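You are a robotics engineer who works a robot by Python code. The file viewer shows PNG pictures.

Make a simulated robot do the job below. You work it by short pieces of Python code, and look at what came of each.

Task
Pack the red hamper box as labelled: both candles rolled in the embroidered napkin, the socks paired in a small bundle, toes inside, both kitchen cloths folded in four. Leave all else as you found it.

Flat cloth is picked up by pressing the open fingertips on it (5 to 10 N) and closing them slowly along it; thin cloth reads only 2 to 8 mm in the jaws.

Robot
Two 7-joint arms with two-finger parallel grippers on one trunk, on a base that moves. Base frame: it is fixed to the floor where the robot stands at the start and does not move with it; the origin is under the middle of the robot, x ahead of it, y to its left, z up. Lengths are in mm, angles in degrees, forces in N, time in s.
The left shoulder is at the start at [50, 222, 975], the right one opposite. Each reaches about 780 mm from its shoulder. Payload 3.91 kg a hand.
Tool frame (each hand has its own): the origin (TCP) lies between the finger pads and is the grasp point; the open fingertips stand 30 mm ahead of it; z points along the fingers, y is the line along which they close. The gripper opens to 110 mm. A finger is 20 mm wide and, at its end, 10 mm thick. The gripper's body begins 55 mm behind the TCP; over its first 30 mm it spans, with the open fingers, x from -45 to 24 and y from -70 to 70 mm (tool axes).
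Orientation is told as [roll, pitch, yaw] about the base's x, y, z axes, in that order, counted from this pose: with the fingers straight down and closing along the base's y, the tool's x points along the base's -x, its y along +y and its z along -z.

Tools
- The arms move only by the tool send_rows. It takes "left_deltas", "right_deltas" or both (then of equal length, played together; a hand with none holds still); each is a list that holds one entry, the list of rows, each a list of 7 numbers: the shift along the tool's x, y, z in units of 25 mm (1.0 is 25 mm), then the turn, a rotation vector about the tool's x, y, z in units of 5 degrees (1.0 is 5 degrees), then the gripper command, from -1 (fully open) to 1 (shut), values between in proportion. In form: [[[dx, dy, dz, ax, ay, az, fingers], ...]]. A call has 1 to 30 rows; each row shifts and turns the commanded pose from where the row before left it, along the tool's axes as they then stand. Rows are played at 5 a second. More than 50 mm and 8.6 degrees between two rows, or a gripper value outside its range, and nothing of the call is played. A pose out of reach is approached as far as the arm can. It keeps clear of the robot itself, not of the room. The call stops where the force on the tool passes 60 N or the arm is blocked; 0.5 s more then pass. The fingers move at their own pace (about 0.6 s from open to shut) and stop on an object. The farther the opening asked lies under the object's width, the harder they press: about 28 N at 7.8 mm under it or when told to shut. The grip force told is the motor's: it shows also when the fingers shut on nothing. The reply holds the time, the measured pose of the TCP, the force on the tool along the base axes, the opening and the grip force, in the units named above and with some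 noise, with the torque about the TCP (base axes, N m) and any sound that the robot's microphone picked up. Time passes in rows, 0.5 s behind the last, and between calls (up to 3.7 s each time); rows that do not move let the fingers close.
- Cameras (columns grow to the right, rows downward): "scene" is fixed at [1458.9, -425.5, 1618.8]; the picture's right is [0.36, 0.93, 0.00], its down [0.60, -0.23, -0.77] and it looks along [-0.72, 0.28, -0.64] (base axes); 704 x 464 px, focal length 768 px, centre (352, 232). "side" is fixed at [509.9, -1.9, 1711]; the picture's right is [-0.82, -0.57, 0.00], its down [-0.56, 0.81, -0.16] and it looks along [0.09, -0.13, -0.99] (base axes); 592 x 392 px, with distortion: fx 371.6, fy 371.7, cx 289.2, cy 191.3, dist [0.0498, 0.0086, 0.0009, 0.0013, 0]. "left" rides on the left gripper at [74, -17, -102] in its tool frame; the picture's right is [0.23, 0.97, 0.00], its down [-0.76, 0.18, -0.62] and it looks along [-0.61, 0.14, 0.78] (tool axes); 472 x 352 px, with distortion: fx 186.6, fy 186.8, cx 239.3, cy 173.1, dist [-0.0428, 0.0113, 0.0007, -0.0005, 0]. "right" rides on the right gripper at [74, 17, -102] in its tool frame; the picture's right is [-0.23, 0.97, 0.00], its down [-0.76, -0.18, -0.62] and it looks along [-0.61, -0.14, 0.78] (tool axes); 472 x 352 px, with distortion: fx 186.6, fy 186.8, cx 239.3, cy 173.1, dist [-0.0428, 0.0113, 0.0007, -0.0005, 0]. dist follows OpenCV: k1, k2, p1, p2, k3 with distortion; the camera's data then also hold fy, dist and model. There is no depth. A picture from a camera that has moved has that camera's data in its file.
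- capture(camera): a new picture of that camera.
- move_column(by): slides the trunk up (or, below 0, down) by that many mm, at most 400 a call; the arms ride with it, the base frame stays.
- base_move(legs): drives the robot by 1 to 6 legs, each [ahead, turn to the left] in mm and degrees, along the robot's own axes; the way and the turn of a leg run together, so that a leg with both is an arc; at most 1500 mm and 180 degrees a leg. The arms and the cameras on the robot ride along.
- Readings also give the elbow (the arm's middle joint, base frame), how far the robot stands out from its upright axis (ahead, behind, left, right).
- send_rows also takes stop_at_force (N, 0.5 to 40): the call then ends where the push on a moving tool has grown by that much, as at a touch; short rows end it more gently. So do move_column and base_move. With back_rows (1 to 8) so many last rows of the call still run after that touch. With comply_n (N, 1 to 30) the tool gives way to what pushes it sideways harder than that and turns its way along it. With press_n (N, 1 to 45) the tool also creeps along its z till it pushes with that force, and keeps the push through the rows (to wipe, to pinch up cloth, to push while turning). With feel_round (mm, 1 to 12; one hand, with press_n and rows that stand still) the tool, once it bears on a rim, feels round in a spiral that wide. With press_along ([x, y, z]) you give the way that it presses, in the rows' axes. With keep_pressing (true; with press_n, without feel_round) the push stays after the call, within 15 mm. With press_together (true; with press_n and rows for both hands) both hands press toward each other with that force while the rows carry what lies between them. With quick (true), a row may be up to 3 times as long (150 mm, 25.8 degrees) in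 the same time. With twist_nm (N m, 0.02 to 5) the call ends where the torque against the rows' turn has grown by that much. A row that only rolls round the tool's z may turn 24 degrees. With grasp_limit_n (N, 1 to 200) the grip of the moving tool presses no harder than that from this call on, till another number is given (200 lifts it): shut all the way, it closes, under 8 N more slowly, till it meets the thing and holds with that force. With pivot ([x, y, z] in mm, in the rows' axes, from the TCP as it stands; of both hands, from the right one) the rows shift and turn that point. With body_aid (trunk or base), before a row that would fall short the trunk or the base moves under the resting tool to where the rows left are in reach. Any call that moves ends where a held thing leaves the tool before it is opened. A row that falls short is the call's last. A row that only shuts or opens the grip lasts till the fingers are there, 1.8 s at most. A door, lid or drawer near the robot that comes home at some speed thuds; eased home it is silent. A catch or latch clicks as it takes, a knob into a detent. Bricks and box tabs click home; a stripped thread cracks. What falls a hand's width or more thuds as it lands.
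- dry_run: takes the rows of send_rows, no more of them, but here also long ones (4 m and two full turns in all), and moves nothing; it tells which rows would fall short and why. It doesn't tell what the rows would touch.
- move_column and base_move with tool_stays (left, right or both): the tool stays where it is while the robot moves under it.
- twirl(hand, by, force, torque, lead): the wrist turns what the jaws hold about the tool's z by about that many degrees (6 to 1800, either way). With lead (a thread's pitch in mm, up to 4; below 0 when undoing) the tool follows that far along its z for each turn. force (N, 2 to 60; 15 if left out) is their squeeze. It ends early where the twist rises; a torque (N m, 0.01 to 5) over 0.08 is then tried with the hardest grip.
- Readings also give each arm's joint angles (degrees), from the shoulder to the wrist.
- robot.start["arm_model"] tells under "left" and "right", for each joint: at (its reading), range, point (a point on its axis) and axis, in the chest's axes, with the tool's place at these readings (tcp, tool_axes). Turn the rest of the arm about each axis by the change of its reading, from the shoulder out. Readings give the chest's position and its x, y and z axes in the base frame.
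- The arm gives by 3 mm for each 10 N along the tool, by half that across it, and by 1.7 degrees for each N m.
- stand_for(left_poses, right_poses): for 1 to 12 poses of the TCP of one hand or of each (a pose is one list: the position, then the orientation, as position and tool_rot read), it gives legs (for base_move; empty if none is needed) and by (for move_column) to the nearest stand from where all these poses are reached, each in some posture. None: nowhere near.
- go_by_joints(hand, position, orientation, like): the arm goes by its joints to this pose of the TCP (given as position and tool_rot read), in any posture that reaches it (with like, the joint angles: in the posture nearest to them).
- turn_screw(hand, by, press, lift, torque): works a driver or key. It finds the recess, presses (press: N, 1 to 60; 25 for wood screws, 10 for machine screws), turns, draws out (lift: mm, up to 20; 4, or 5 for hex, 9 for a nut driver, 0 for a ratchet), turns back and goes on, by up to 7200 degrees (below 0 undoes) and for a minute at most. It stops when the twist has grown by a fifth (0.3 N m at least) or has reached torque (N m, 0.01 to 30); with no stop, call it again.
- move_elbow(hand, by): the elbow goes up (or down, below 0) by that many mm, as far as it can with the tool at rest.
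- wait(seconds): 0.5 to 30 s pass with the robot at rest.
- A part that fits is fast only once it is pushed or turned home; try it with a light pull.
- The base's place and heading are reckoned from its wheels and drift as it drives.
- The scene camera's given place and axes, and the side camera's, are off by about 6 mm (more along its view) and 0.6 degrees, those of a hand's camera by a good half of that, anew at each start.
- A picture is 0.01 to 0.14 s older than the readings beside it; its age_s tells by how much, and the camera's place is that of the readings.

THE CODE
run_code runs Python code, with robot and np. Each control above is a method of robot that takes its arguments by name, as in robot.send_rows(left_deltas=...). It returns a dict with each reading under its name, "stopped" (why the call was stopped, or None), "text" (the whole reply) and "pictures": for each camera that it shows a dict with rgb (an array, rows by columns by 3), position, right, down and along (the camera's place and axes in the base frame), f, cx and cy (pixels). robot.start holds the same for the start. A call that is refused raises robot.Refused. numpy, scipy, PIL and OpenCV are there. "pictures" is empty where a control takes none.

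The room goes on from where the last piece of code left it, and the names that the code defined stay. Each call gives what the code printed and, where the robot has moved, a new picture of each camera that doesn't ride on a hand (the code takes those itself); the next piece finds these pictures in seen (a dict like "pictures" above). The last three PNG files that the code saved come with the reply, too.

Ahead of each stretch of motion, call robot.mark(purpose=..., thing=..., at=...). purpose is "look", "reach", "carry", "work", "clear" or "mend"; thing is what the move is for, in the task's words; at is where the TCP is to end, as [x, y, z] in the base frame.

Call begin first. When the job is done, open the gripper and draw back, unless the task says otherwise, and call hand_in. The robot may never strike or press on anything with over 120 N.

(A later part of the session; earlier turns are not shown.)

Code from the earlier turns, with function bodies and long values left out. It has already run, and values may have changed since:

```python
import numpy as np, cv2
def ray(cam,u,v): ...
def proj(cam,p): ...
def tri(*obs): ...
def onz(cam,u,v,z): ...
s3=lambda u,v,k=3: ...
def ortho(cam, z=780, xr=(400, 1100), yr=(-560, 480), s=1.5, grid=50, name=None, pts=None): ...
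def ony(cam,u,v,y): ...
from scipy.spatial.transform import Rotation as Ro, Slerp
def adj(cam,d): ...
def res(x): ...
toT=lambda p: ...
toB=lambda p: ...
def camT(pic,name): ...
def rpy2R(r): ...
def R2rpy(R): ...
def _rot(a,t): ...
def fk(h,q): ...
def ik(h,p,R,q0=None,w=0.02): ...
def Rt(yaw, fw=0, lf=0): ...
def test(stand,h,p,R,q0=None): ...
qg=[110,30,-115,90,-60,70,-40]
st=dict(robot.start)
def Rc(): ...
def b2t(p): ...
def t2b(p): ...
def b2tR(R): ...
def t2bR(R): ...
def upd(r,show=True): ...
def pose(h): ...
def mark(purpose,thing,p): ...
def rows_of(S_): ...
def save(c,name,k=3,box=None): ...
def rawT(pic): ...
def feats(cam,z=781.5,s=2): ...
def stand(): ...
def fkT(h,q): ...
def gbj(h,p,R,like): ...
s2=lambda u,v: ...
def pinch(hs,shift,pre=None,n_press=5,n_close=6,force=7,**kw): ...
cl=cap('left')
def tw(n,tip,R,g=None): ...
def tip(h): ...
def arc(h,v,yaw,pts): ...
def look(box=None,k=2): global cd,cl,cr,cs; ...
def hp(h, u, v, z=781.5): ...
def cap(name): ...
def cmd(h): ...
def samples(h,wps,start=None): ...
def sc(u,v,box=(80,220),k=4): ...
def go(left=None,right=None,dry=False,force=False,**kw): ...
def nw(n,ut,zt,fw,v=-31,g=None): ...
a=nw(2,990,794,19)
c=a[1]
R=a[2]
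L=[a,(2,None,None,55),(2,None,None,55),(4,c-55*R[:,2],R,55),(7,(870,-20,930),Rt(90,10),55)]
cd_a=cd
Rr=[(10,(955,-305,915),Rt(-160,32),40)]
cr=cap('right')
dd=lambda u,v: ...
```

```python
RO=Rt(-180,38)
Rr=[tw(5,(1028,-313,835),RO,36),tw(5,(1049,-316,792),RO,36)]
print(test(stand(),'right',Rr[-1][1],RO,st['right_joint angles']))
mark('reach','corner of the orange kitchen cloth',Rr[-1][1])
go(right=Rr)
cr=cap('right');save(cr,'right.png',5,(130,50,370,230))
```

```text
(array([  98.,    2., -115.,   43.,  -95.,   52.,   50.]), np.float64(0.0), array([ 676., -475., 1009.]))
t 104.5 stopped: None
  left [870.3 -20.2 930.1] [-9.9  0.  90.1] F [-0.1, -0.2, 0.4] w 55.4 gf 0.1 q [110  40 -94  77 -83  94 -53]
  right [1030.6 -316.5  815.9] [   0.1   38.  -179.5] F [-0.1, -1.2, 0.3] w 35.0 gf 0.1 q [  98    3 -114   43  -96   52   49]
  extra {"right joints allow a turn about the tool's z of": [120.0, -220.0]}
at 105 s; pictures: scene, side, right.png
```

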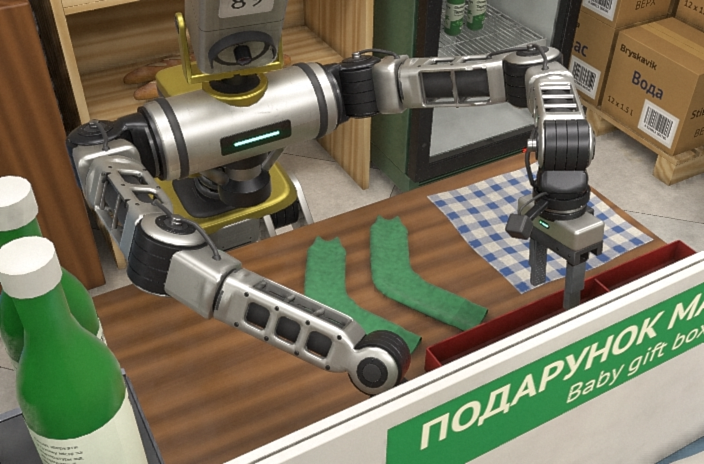

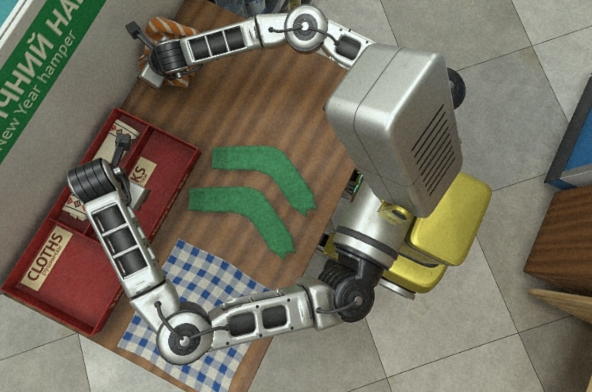

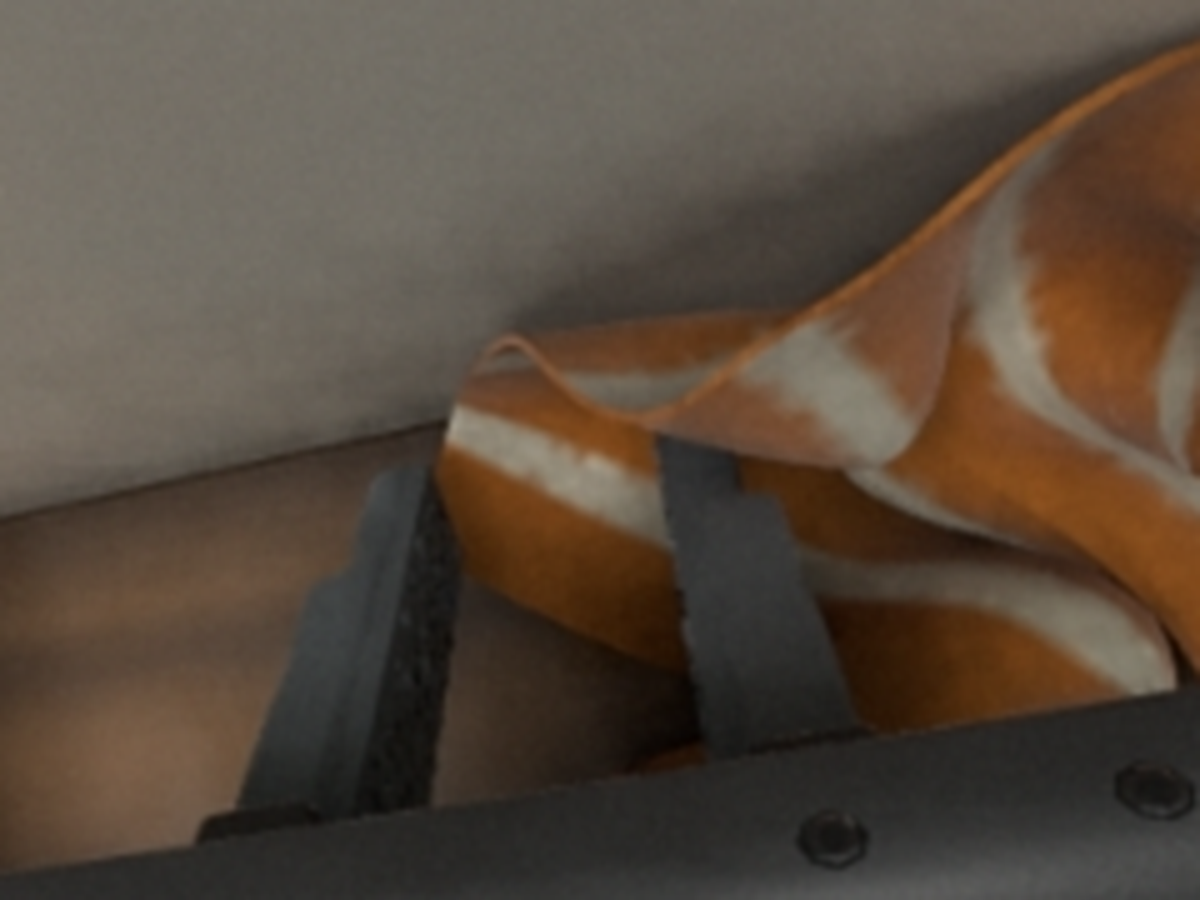

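```python
def down(h): return [float(a) for a in pose(h)[1].T@np.array([0,0,-1.])]
p,R=pose('right')
mark('work','pinch up the corner of the orange kitchen cloth',p+[0,0,-5])
go(right=[(2,p+[0,-2,-3],RO,36),(3,None,None,36),(5,None,None,0),(2,None,None,0)],press_n=7,press_along=down('right'),grasp_limit_n=200)
cr=cap('right');save(cr,'right.png',5,(130,50,370,230))
```

```text
t 108.1 stopped: None
  left [869.7 -20.3 930.5] [-10.    0.   90.1] F [0.4, -0.5, -0.4] w 55.4 gf 0.0 q [110  40 -94  77 -83  94 -53]
  right [1031.1 -318.9  811.3] [  0.3  38.2 180. ] F [-0.2, -0.1, 6.4] w 2.4 gf 19.6 q [  97    3 -114   43  -96   52   50]
  extra {'left_mean force': [0.45, -0.59, -0.41], 'right_mean force': [-0.54, -0.6, 6.87], "right joints allow a turn about the tool's z of": [120.0, -220.0]}
at 108 s; pictures: scene, side, right.png
```

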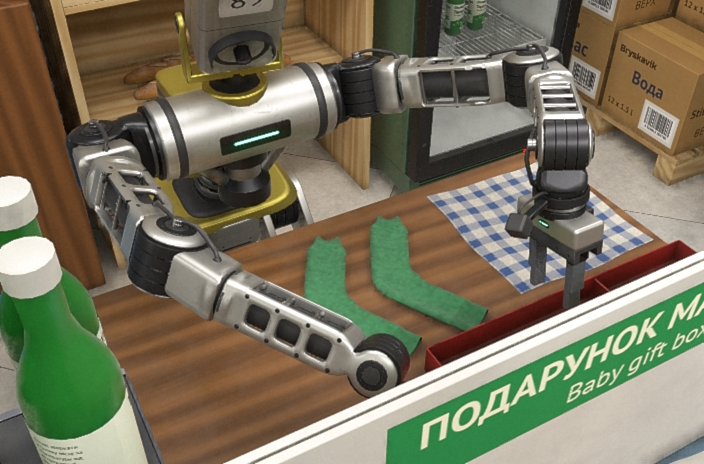

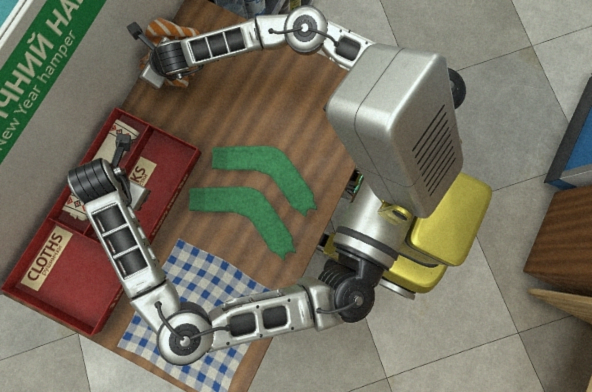

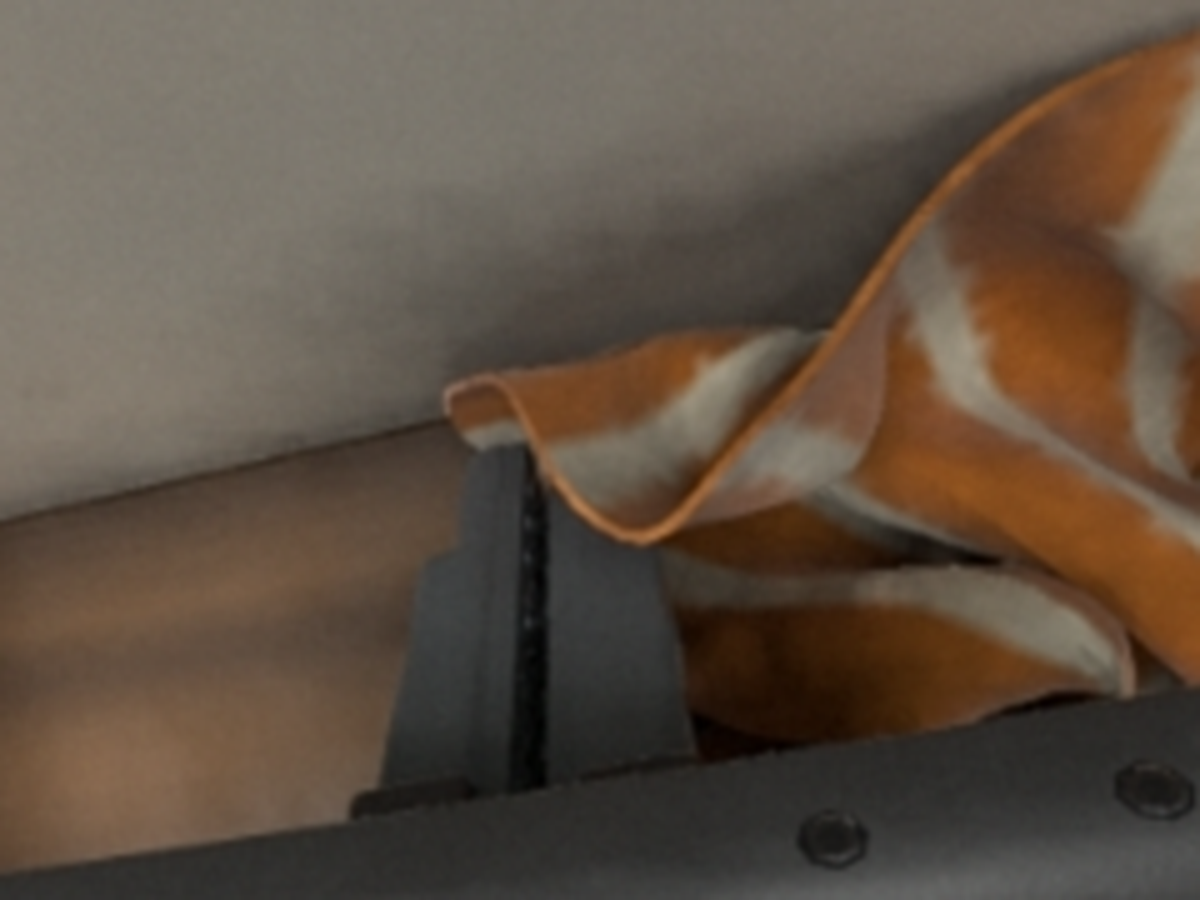

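```python
Rr=[tw(3,(1030,-316,812),RO,0),tw(6,(975,-335,950),Rt(-175,42)),tw(9,(850,-400,1195),Rt(-160,55)),(1,None,None,0)]
mark('carry','orange kitchen cloth',Rr[-2][1])
go(right=Rr)
look((100,0,500,464),3)
```

```text
t 112.3 stopped: None
  left [870.4 -20.4 930. ] [-9.9  0.  90.1] F [0.6, 0.4, -0.8] w 55.4 gf 0.1 q [110  40 -94  77 -83  94 -53]
  right [ 825.1 -400.  1209.4] [  25.9   50.2 -147.6] F [-1.6, -0.6, 0.1] w 2.4 gf 19.7 q [ 147   31 -100   86  -88   81   34]
  extra {"right joints allow a turn about the tool's z of": [140.0, -200.0]}
at 113 s; pictures: scene, side, hands.png, scene.png
```

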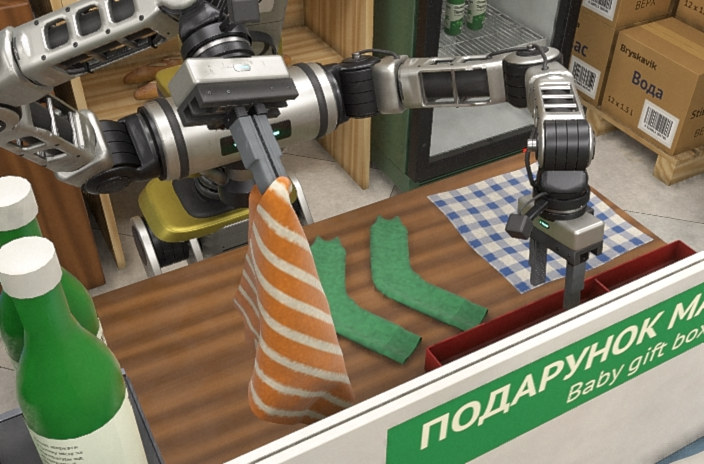

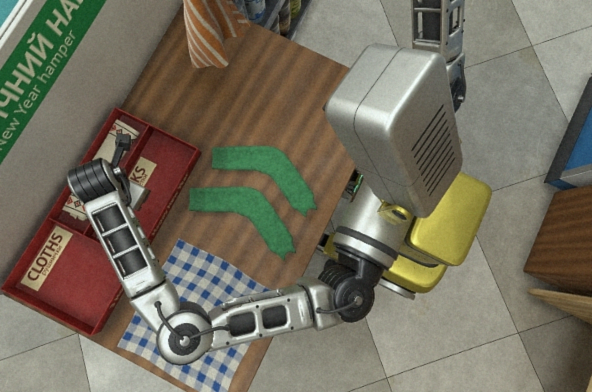

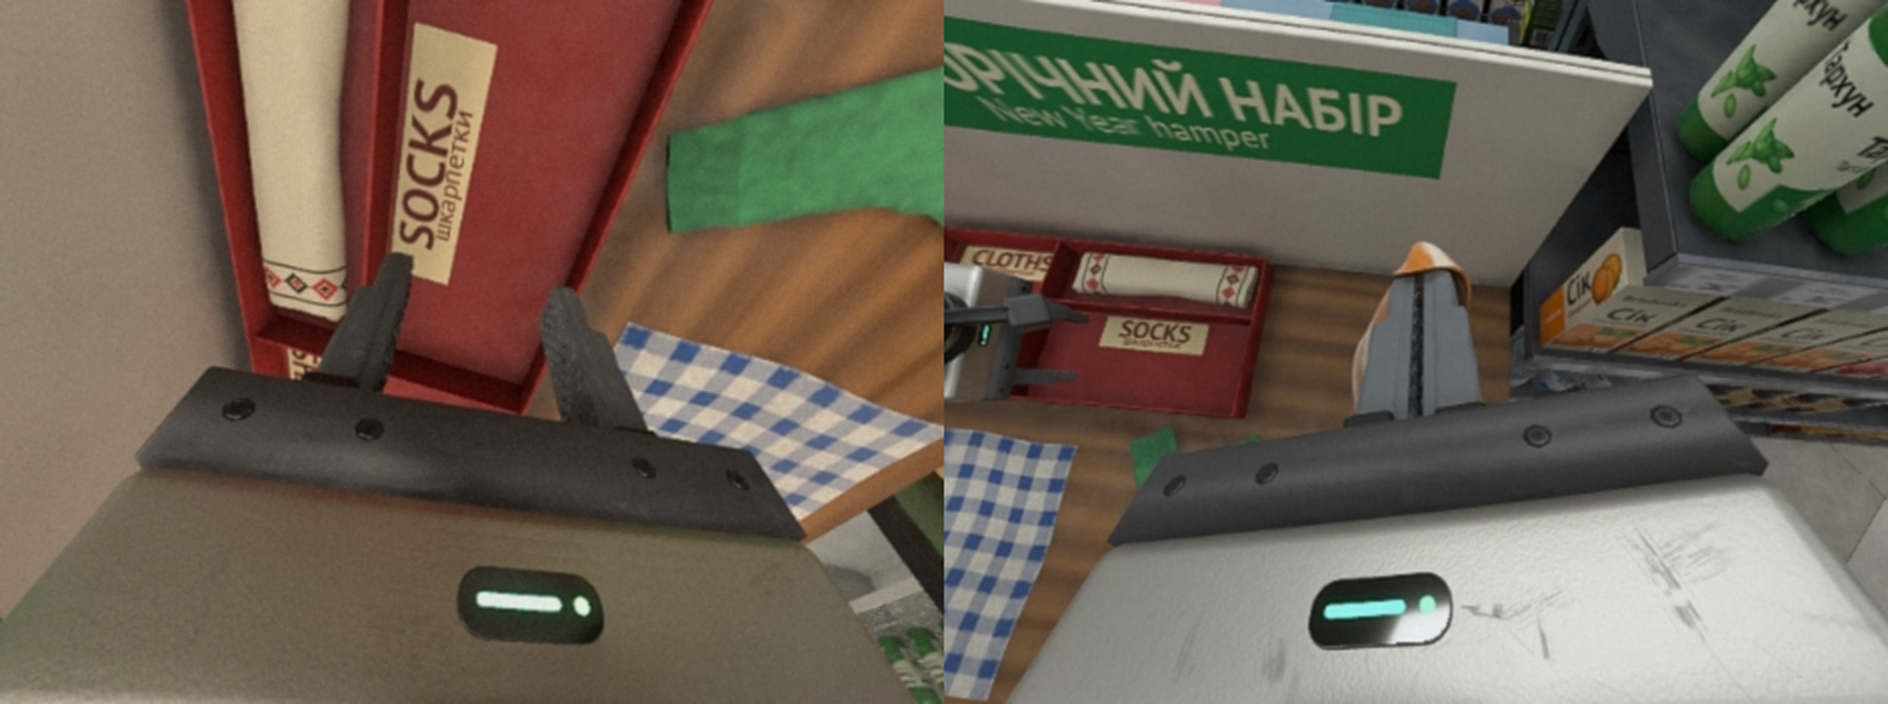

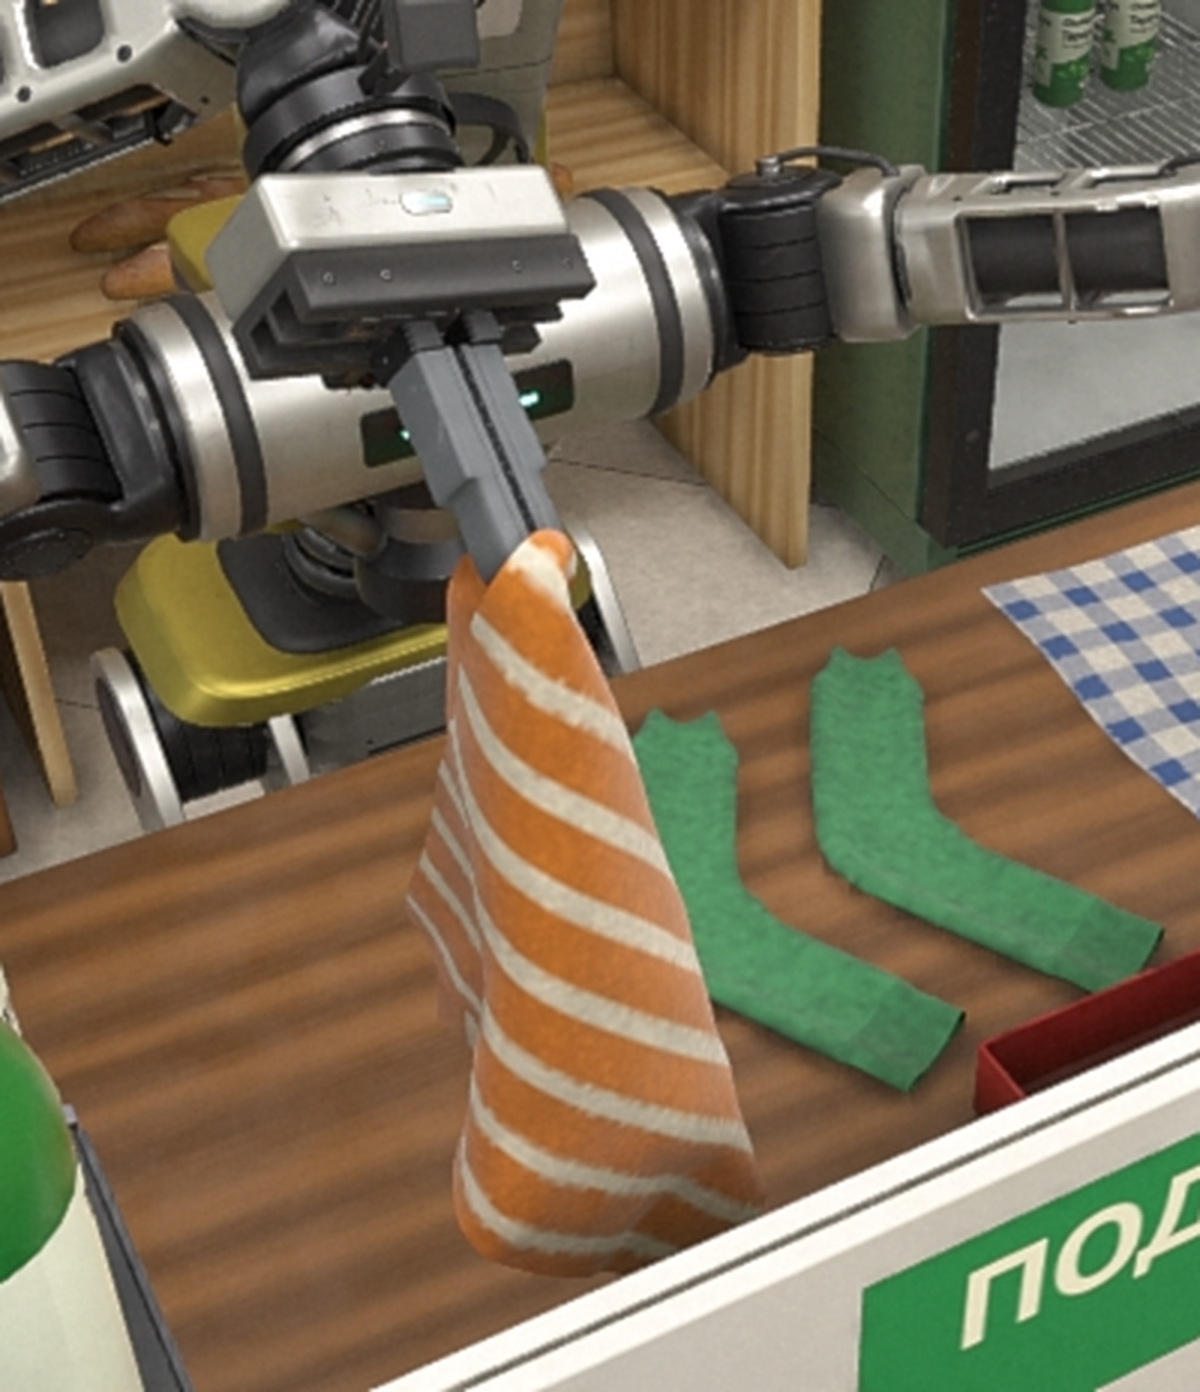

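```python
mark('carry','orange kitchen cloth',(705,-400,1209))
upd(robot.base_move(legs=[[-120,0]]))
print(stand())
look((150,80,400,420),4);save(cd,'side.png',6,(170,0,330,130))
```

```text
t 114.2 stopped: None
  left [750.5 -23.8 930.3] [-10.    0.   89.8] F [0.2, 0.2, 1.0] w 55.4 gf 0.0 q [110  40 -94  77 -83  94 -53]
  right [ 703.6 -404.1 1209.4] [  25.8   50.2 -148. ] F [-0.7, -1.7, -2.7] w 2.4 gf 19.3 q [ 147   31 -100   86  -88   81   34]
(np.float64(206.99597308815862), np.float64(-263.14405615546343), np.float64(0.2627077852230179), np.float64(976.2))
at 115 s; pictures: scene, side, hands.png, scene.png, side.png
```

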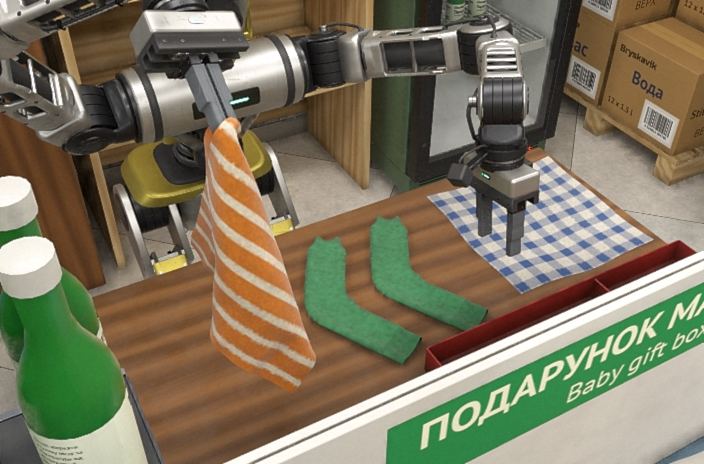

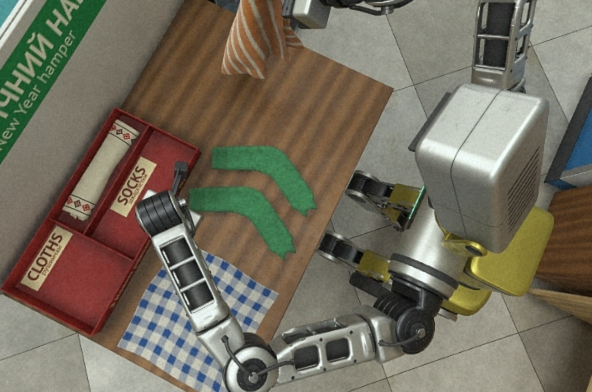

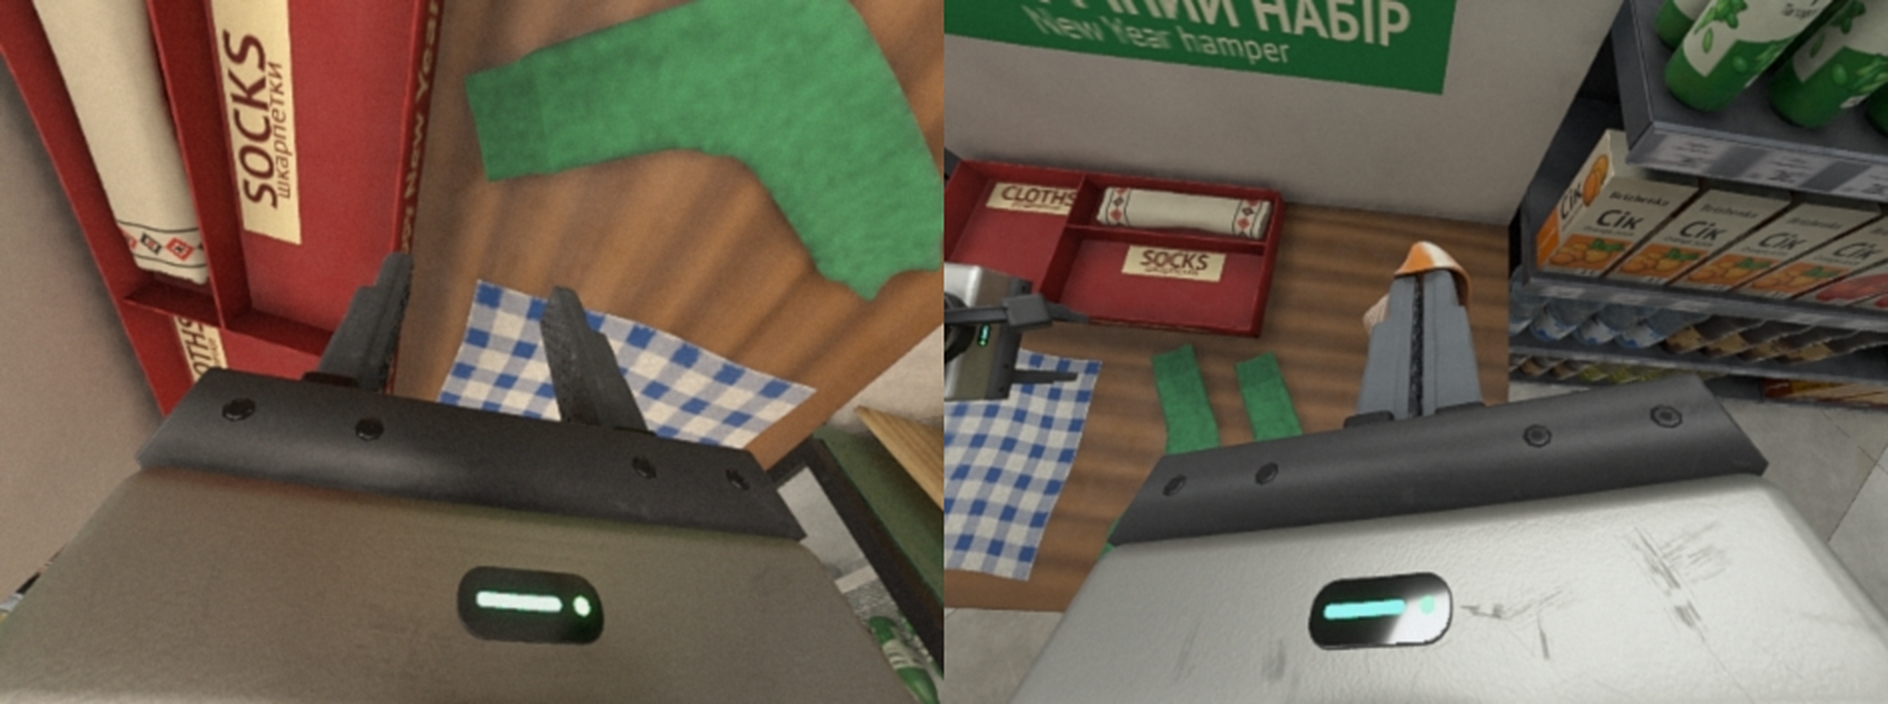

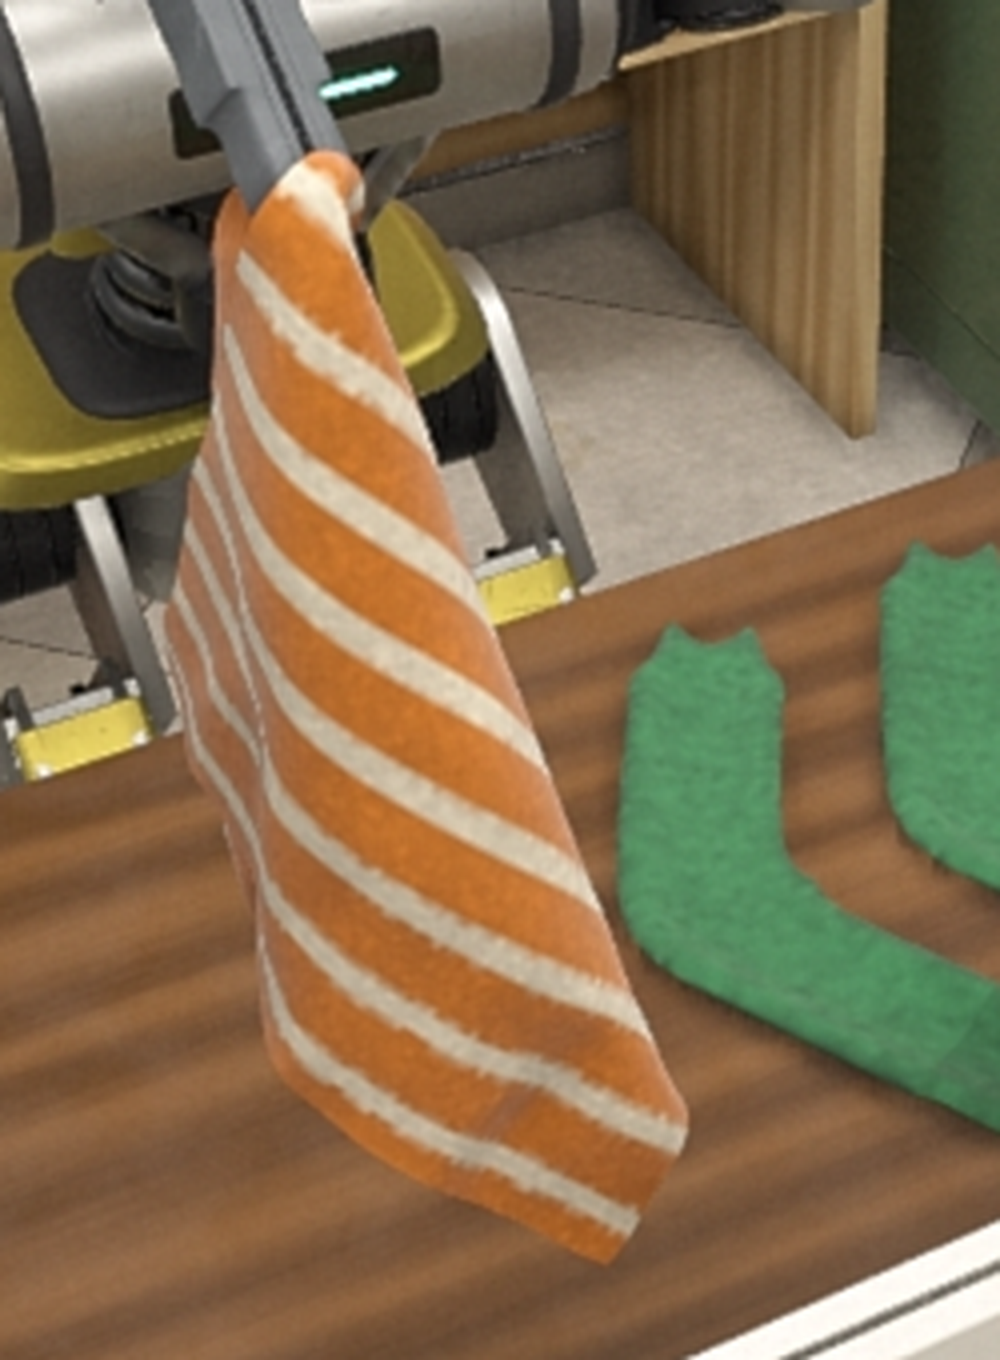

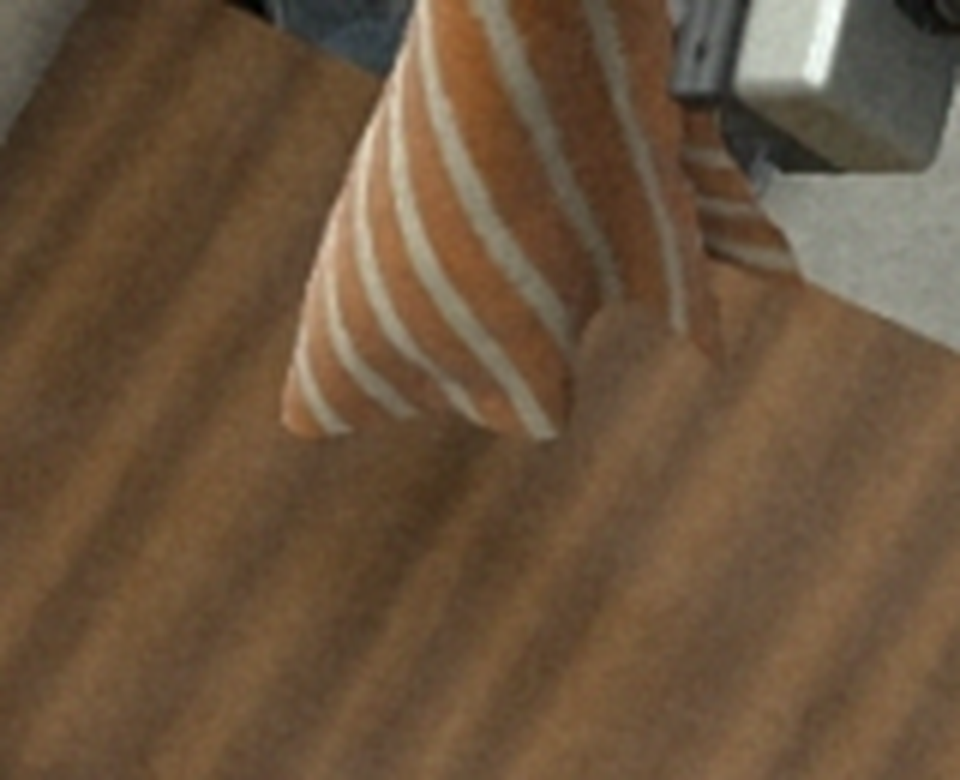

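```python
A=tip('right');print('A',A.round(1))
d2=lambda u,v:sc(u,v,(170,0),6);c2=lambda u,v:sc(u,v,(150,80),4)
def onsphere(cam,uv,c,r):
    o,d=ray(cam,*uv);b=d@(o-c);q=b*b-((o-c)@(o-c)-r*r);return o+d*(-b+np.sqrt(q))
for r in(255,270,285):print(r,'B',onsphere(cd,d2(724,368),A,r).round(),'D',onsphere(cd,d2(805,282),A,r).round())
print('C',tri((cs,*c2(608,1263)),(cd,*d2(410,415))),tri((cs,*c2(608,1263)),(cd,*d2(290,430))))
print('stripe5 end',tri((cs,*c2(686,1135)),(cd,*d2(545,437))),tri((cs,*c2(686,1135)),(cd,*d2(480,420))))
print('D',tri((cs,*c2(165,620)),(cd,*d2(805,282))),tri((cs,*c2(190,765)),(cd,*d2(805,282))))
for z in (900,950,1000):print(z,onz(cd,*d2(680,335),z).round(),onz(cd,*d2(615,300),z).round(),onz(cd,*d2(575,355),z).round(),onz(cd,*d2(545,437),z).round())
```

```text
A [ 728.1 -404.1 1192.1]
255 B [ 691. -436.  942.] D [ 677. -474.  952.]
270 B [ 695. -443.  927.] D [ 681. -482.  938.]
285 B [ 698. -450.  912.] D [ 684. -489.  924.]
C (array([ 824.27426294, -390.54726369,  853.40650704]), [13.0, 13.0]) (array([ 848.2505416 , -377.04363428,  867.72734503]), [9.3, 9.3])
stripe5 end (array([ 781.80175672, -374.33580971,  871.35113009]), [42.9, 42.9]) (array([ 798.70373921, -372.163233  ,  883.41264221]), [33.3, 33.3])
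D (array([ 663.37096936, -442.43938973, 1012.49813554]), [0.7, 0.7]) (array([ 676.72599171, -454.51775755,  971.969934  ]), [9.2, 9.2])
900 [ 723. -461.  900.] [ 752. -462.  900.] [ 755. -435.  900.] [ 750. -400.  900.]
950 [ 709. -436.  950.] [ 737. -438.  950.] [ 740. -412.  950.] [ 735. -379.  950.]
1000 [ 696. -412. 1000.] [ 721. -413. 1000.] [ 724. -389. 1000.] [ 720. -358. 1000.]
at 115 s; pictures: none, as the robot has not moved
```

```python
look((150,80,400,420),4);save(cd,'side.png',6,(170,0,330,130));print(st['time_s'],robot.capture(camera='side').get('time_s'))
```

```text
114.2 None
at 120 s; pictures: hands.png, scene.png, side.png
```

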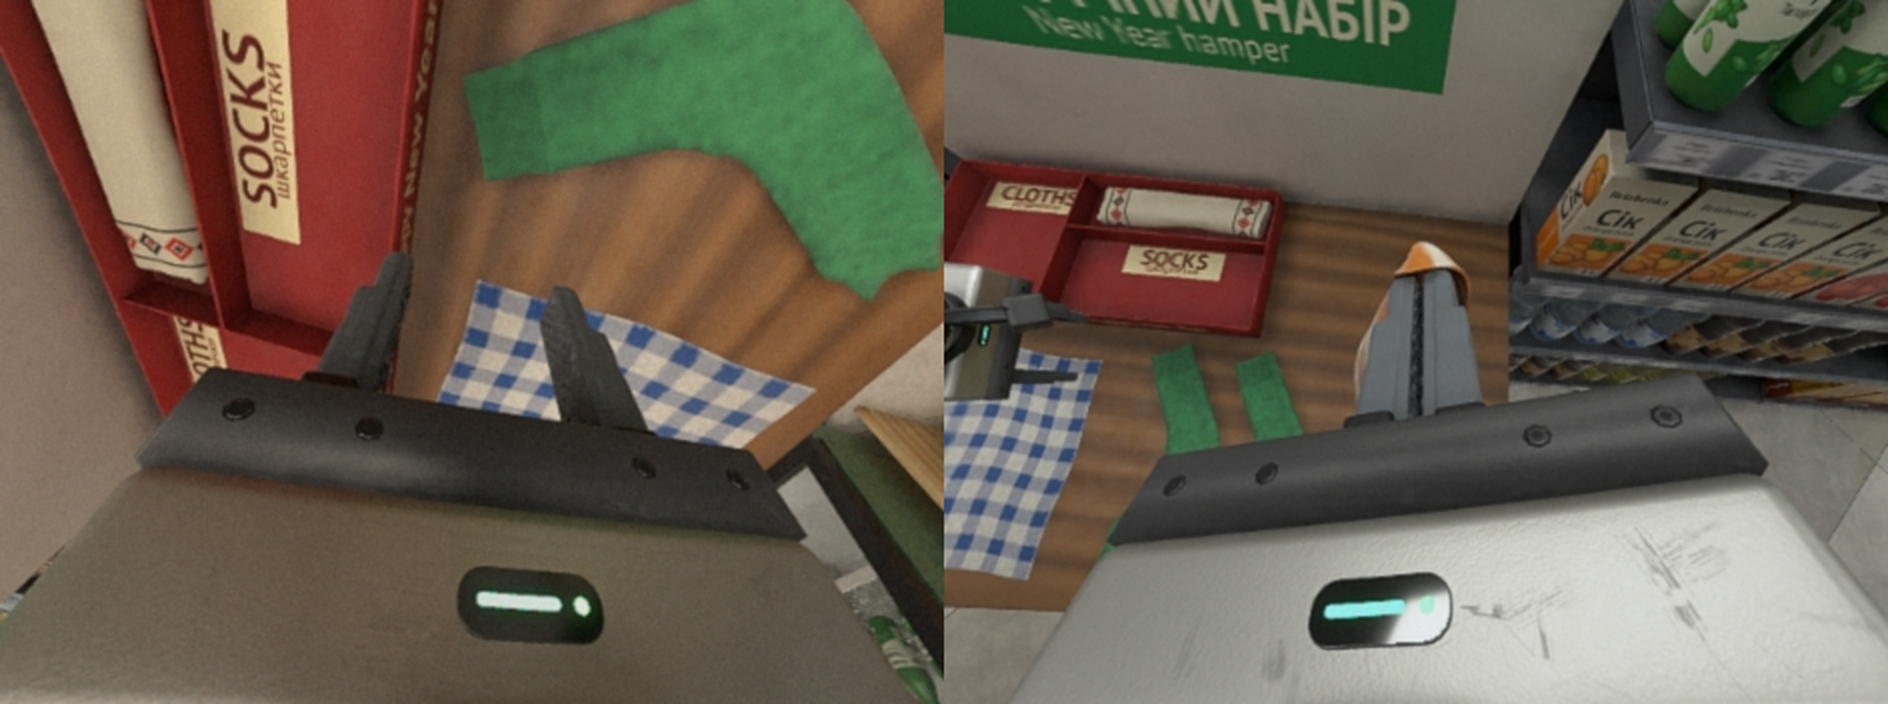

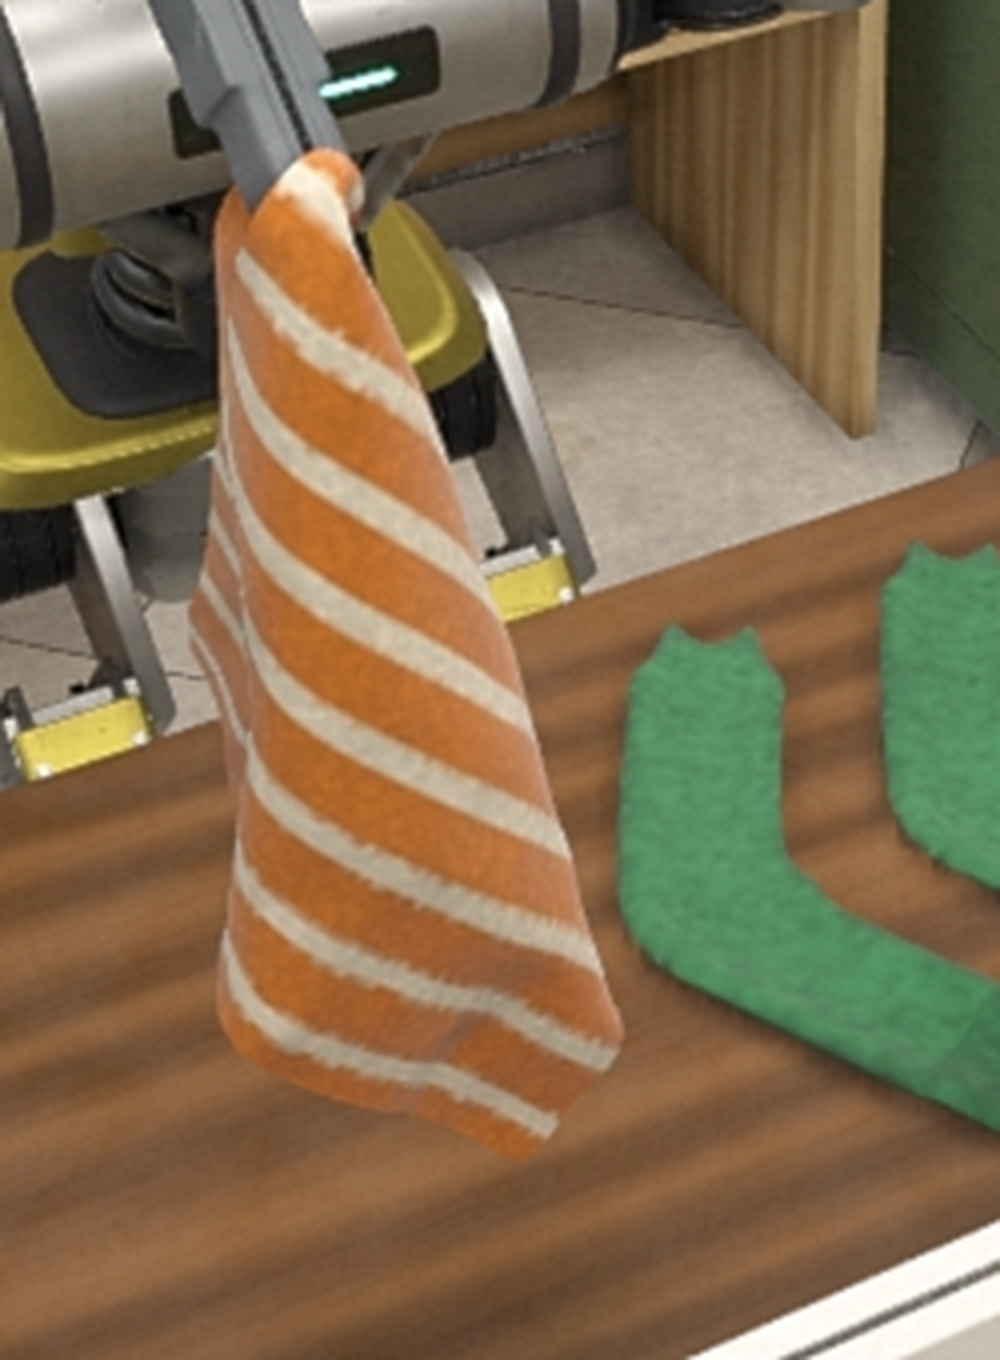

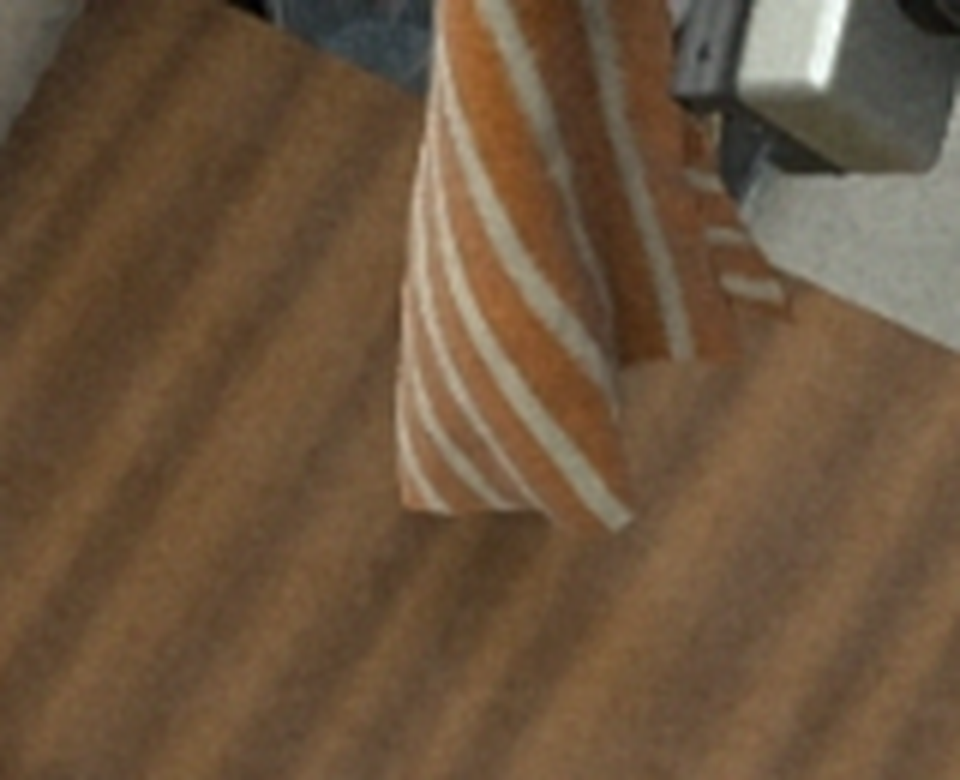

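```python
def Rz_(z,x):
    z=np.array(z,float);z/=np.linalg.norm(z);x=np.array(x,float);x-=z*(x@z);x/=np.linalg.norm(x);return np.stack([x,np.cross(z,x),z],1)
for r in(255,270,285):print(r,'B',onsphere(cd,d2(737,360),A,r).round(),'D',onsphere(cd,d2(793,318),A,r).round())
RB=Rz_((0.84,-0.36,-0.40),(0,0,1))
L=[tw(7,(650,-190,940),Slerp([0,1],Ro.from_matrix([pose('left')[1],RB]))(.5).as_matrix(),45),tw(8,(605,-400,968),RB,30)]
print(test(stand(),'left',L[-1][1],RB,qg),test(stand(),'left',L[-1][1]+100*RB[:,2],RB,qg))
mark('reach','second corner of the orange kitchen cloth',L[-1][1])
go(left=L)
```

```text
255 B [ 688. -441.  943.] D [ 676. -461.  949.]
270 B [ 692. -448.  928.] D [ 679. -469.  935.]
285 B [ 695. -455.  914.] D [ 682. -476.  920.]
(array([ 102.,   -0.,  -81.,  118., -142.,   97.,   91.]), np.float64(0.0), array([ 546.,  -62., 1041.])) (array([  94.,   -3.,  -86.,  101., -151.,   82.,   83.]), np.float64(0.0), array([552., -72., 998.]))
t 123.4 stopped: None
  left [ 578.7 -389.2  980.3] [ -0.1  66.3 156.6] F [0.1, 1.5, 0.1] w 31.5 gf 0.0 q [ 115    1  -89  118 -133   88  101]
  right [ 703.1 -403.8 1209.4] [  25.8   50.2 -148. ] F [-1.1, -1.8, -2.0] w 2.4 gf 19.6 q [ 147   31 -100   86  -88   81   34]
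  extra {"left joints allow a turn about the tool's z of": [180.0, -100.0]}
at 123 s; pictures: scene, side
```

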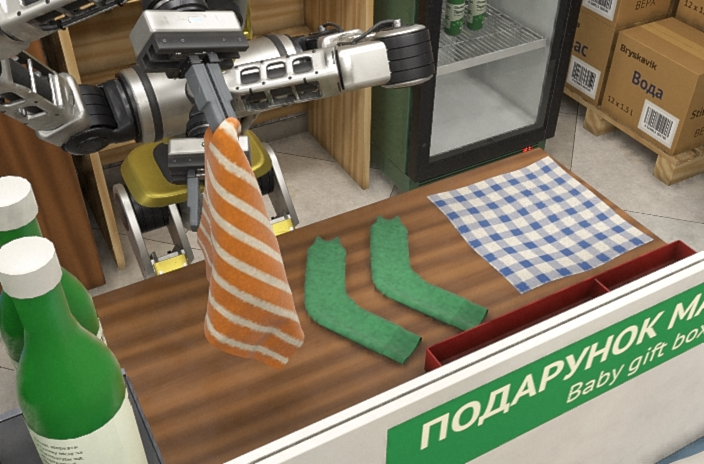

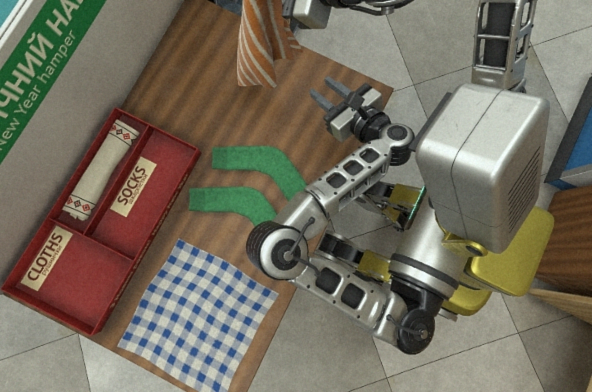

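```python
look((120,80,400,420),4);save(cd,'side.png',6,(170,0,330,130));save(cl,'left.png',3)
```

```text
at 123 s; pictures: scene.png, side.png, left.png
```

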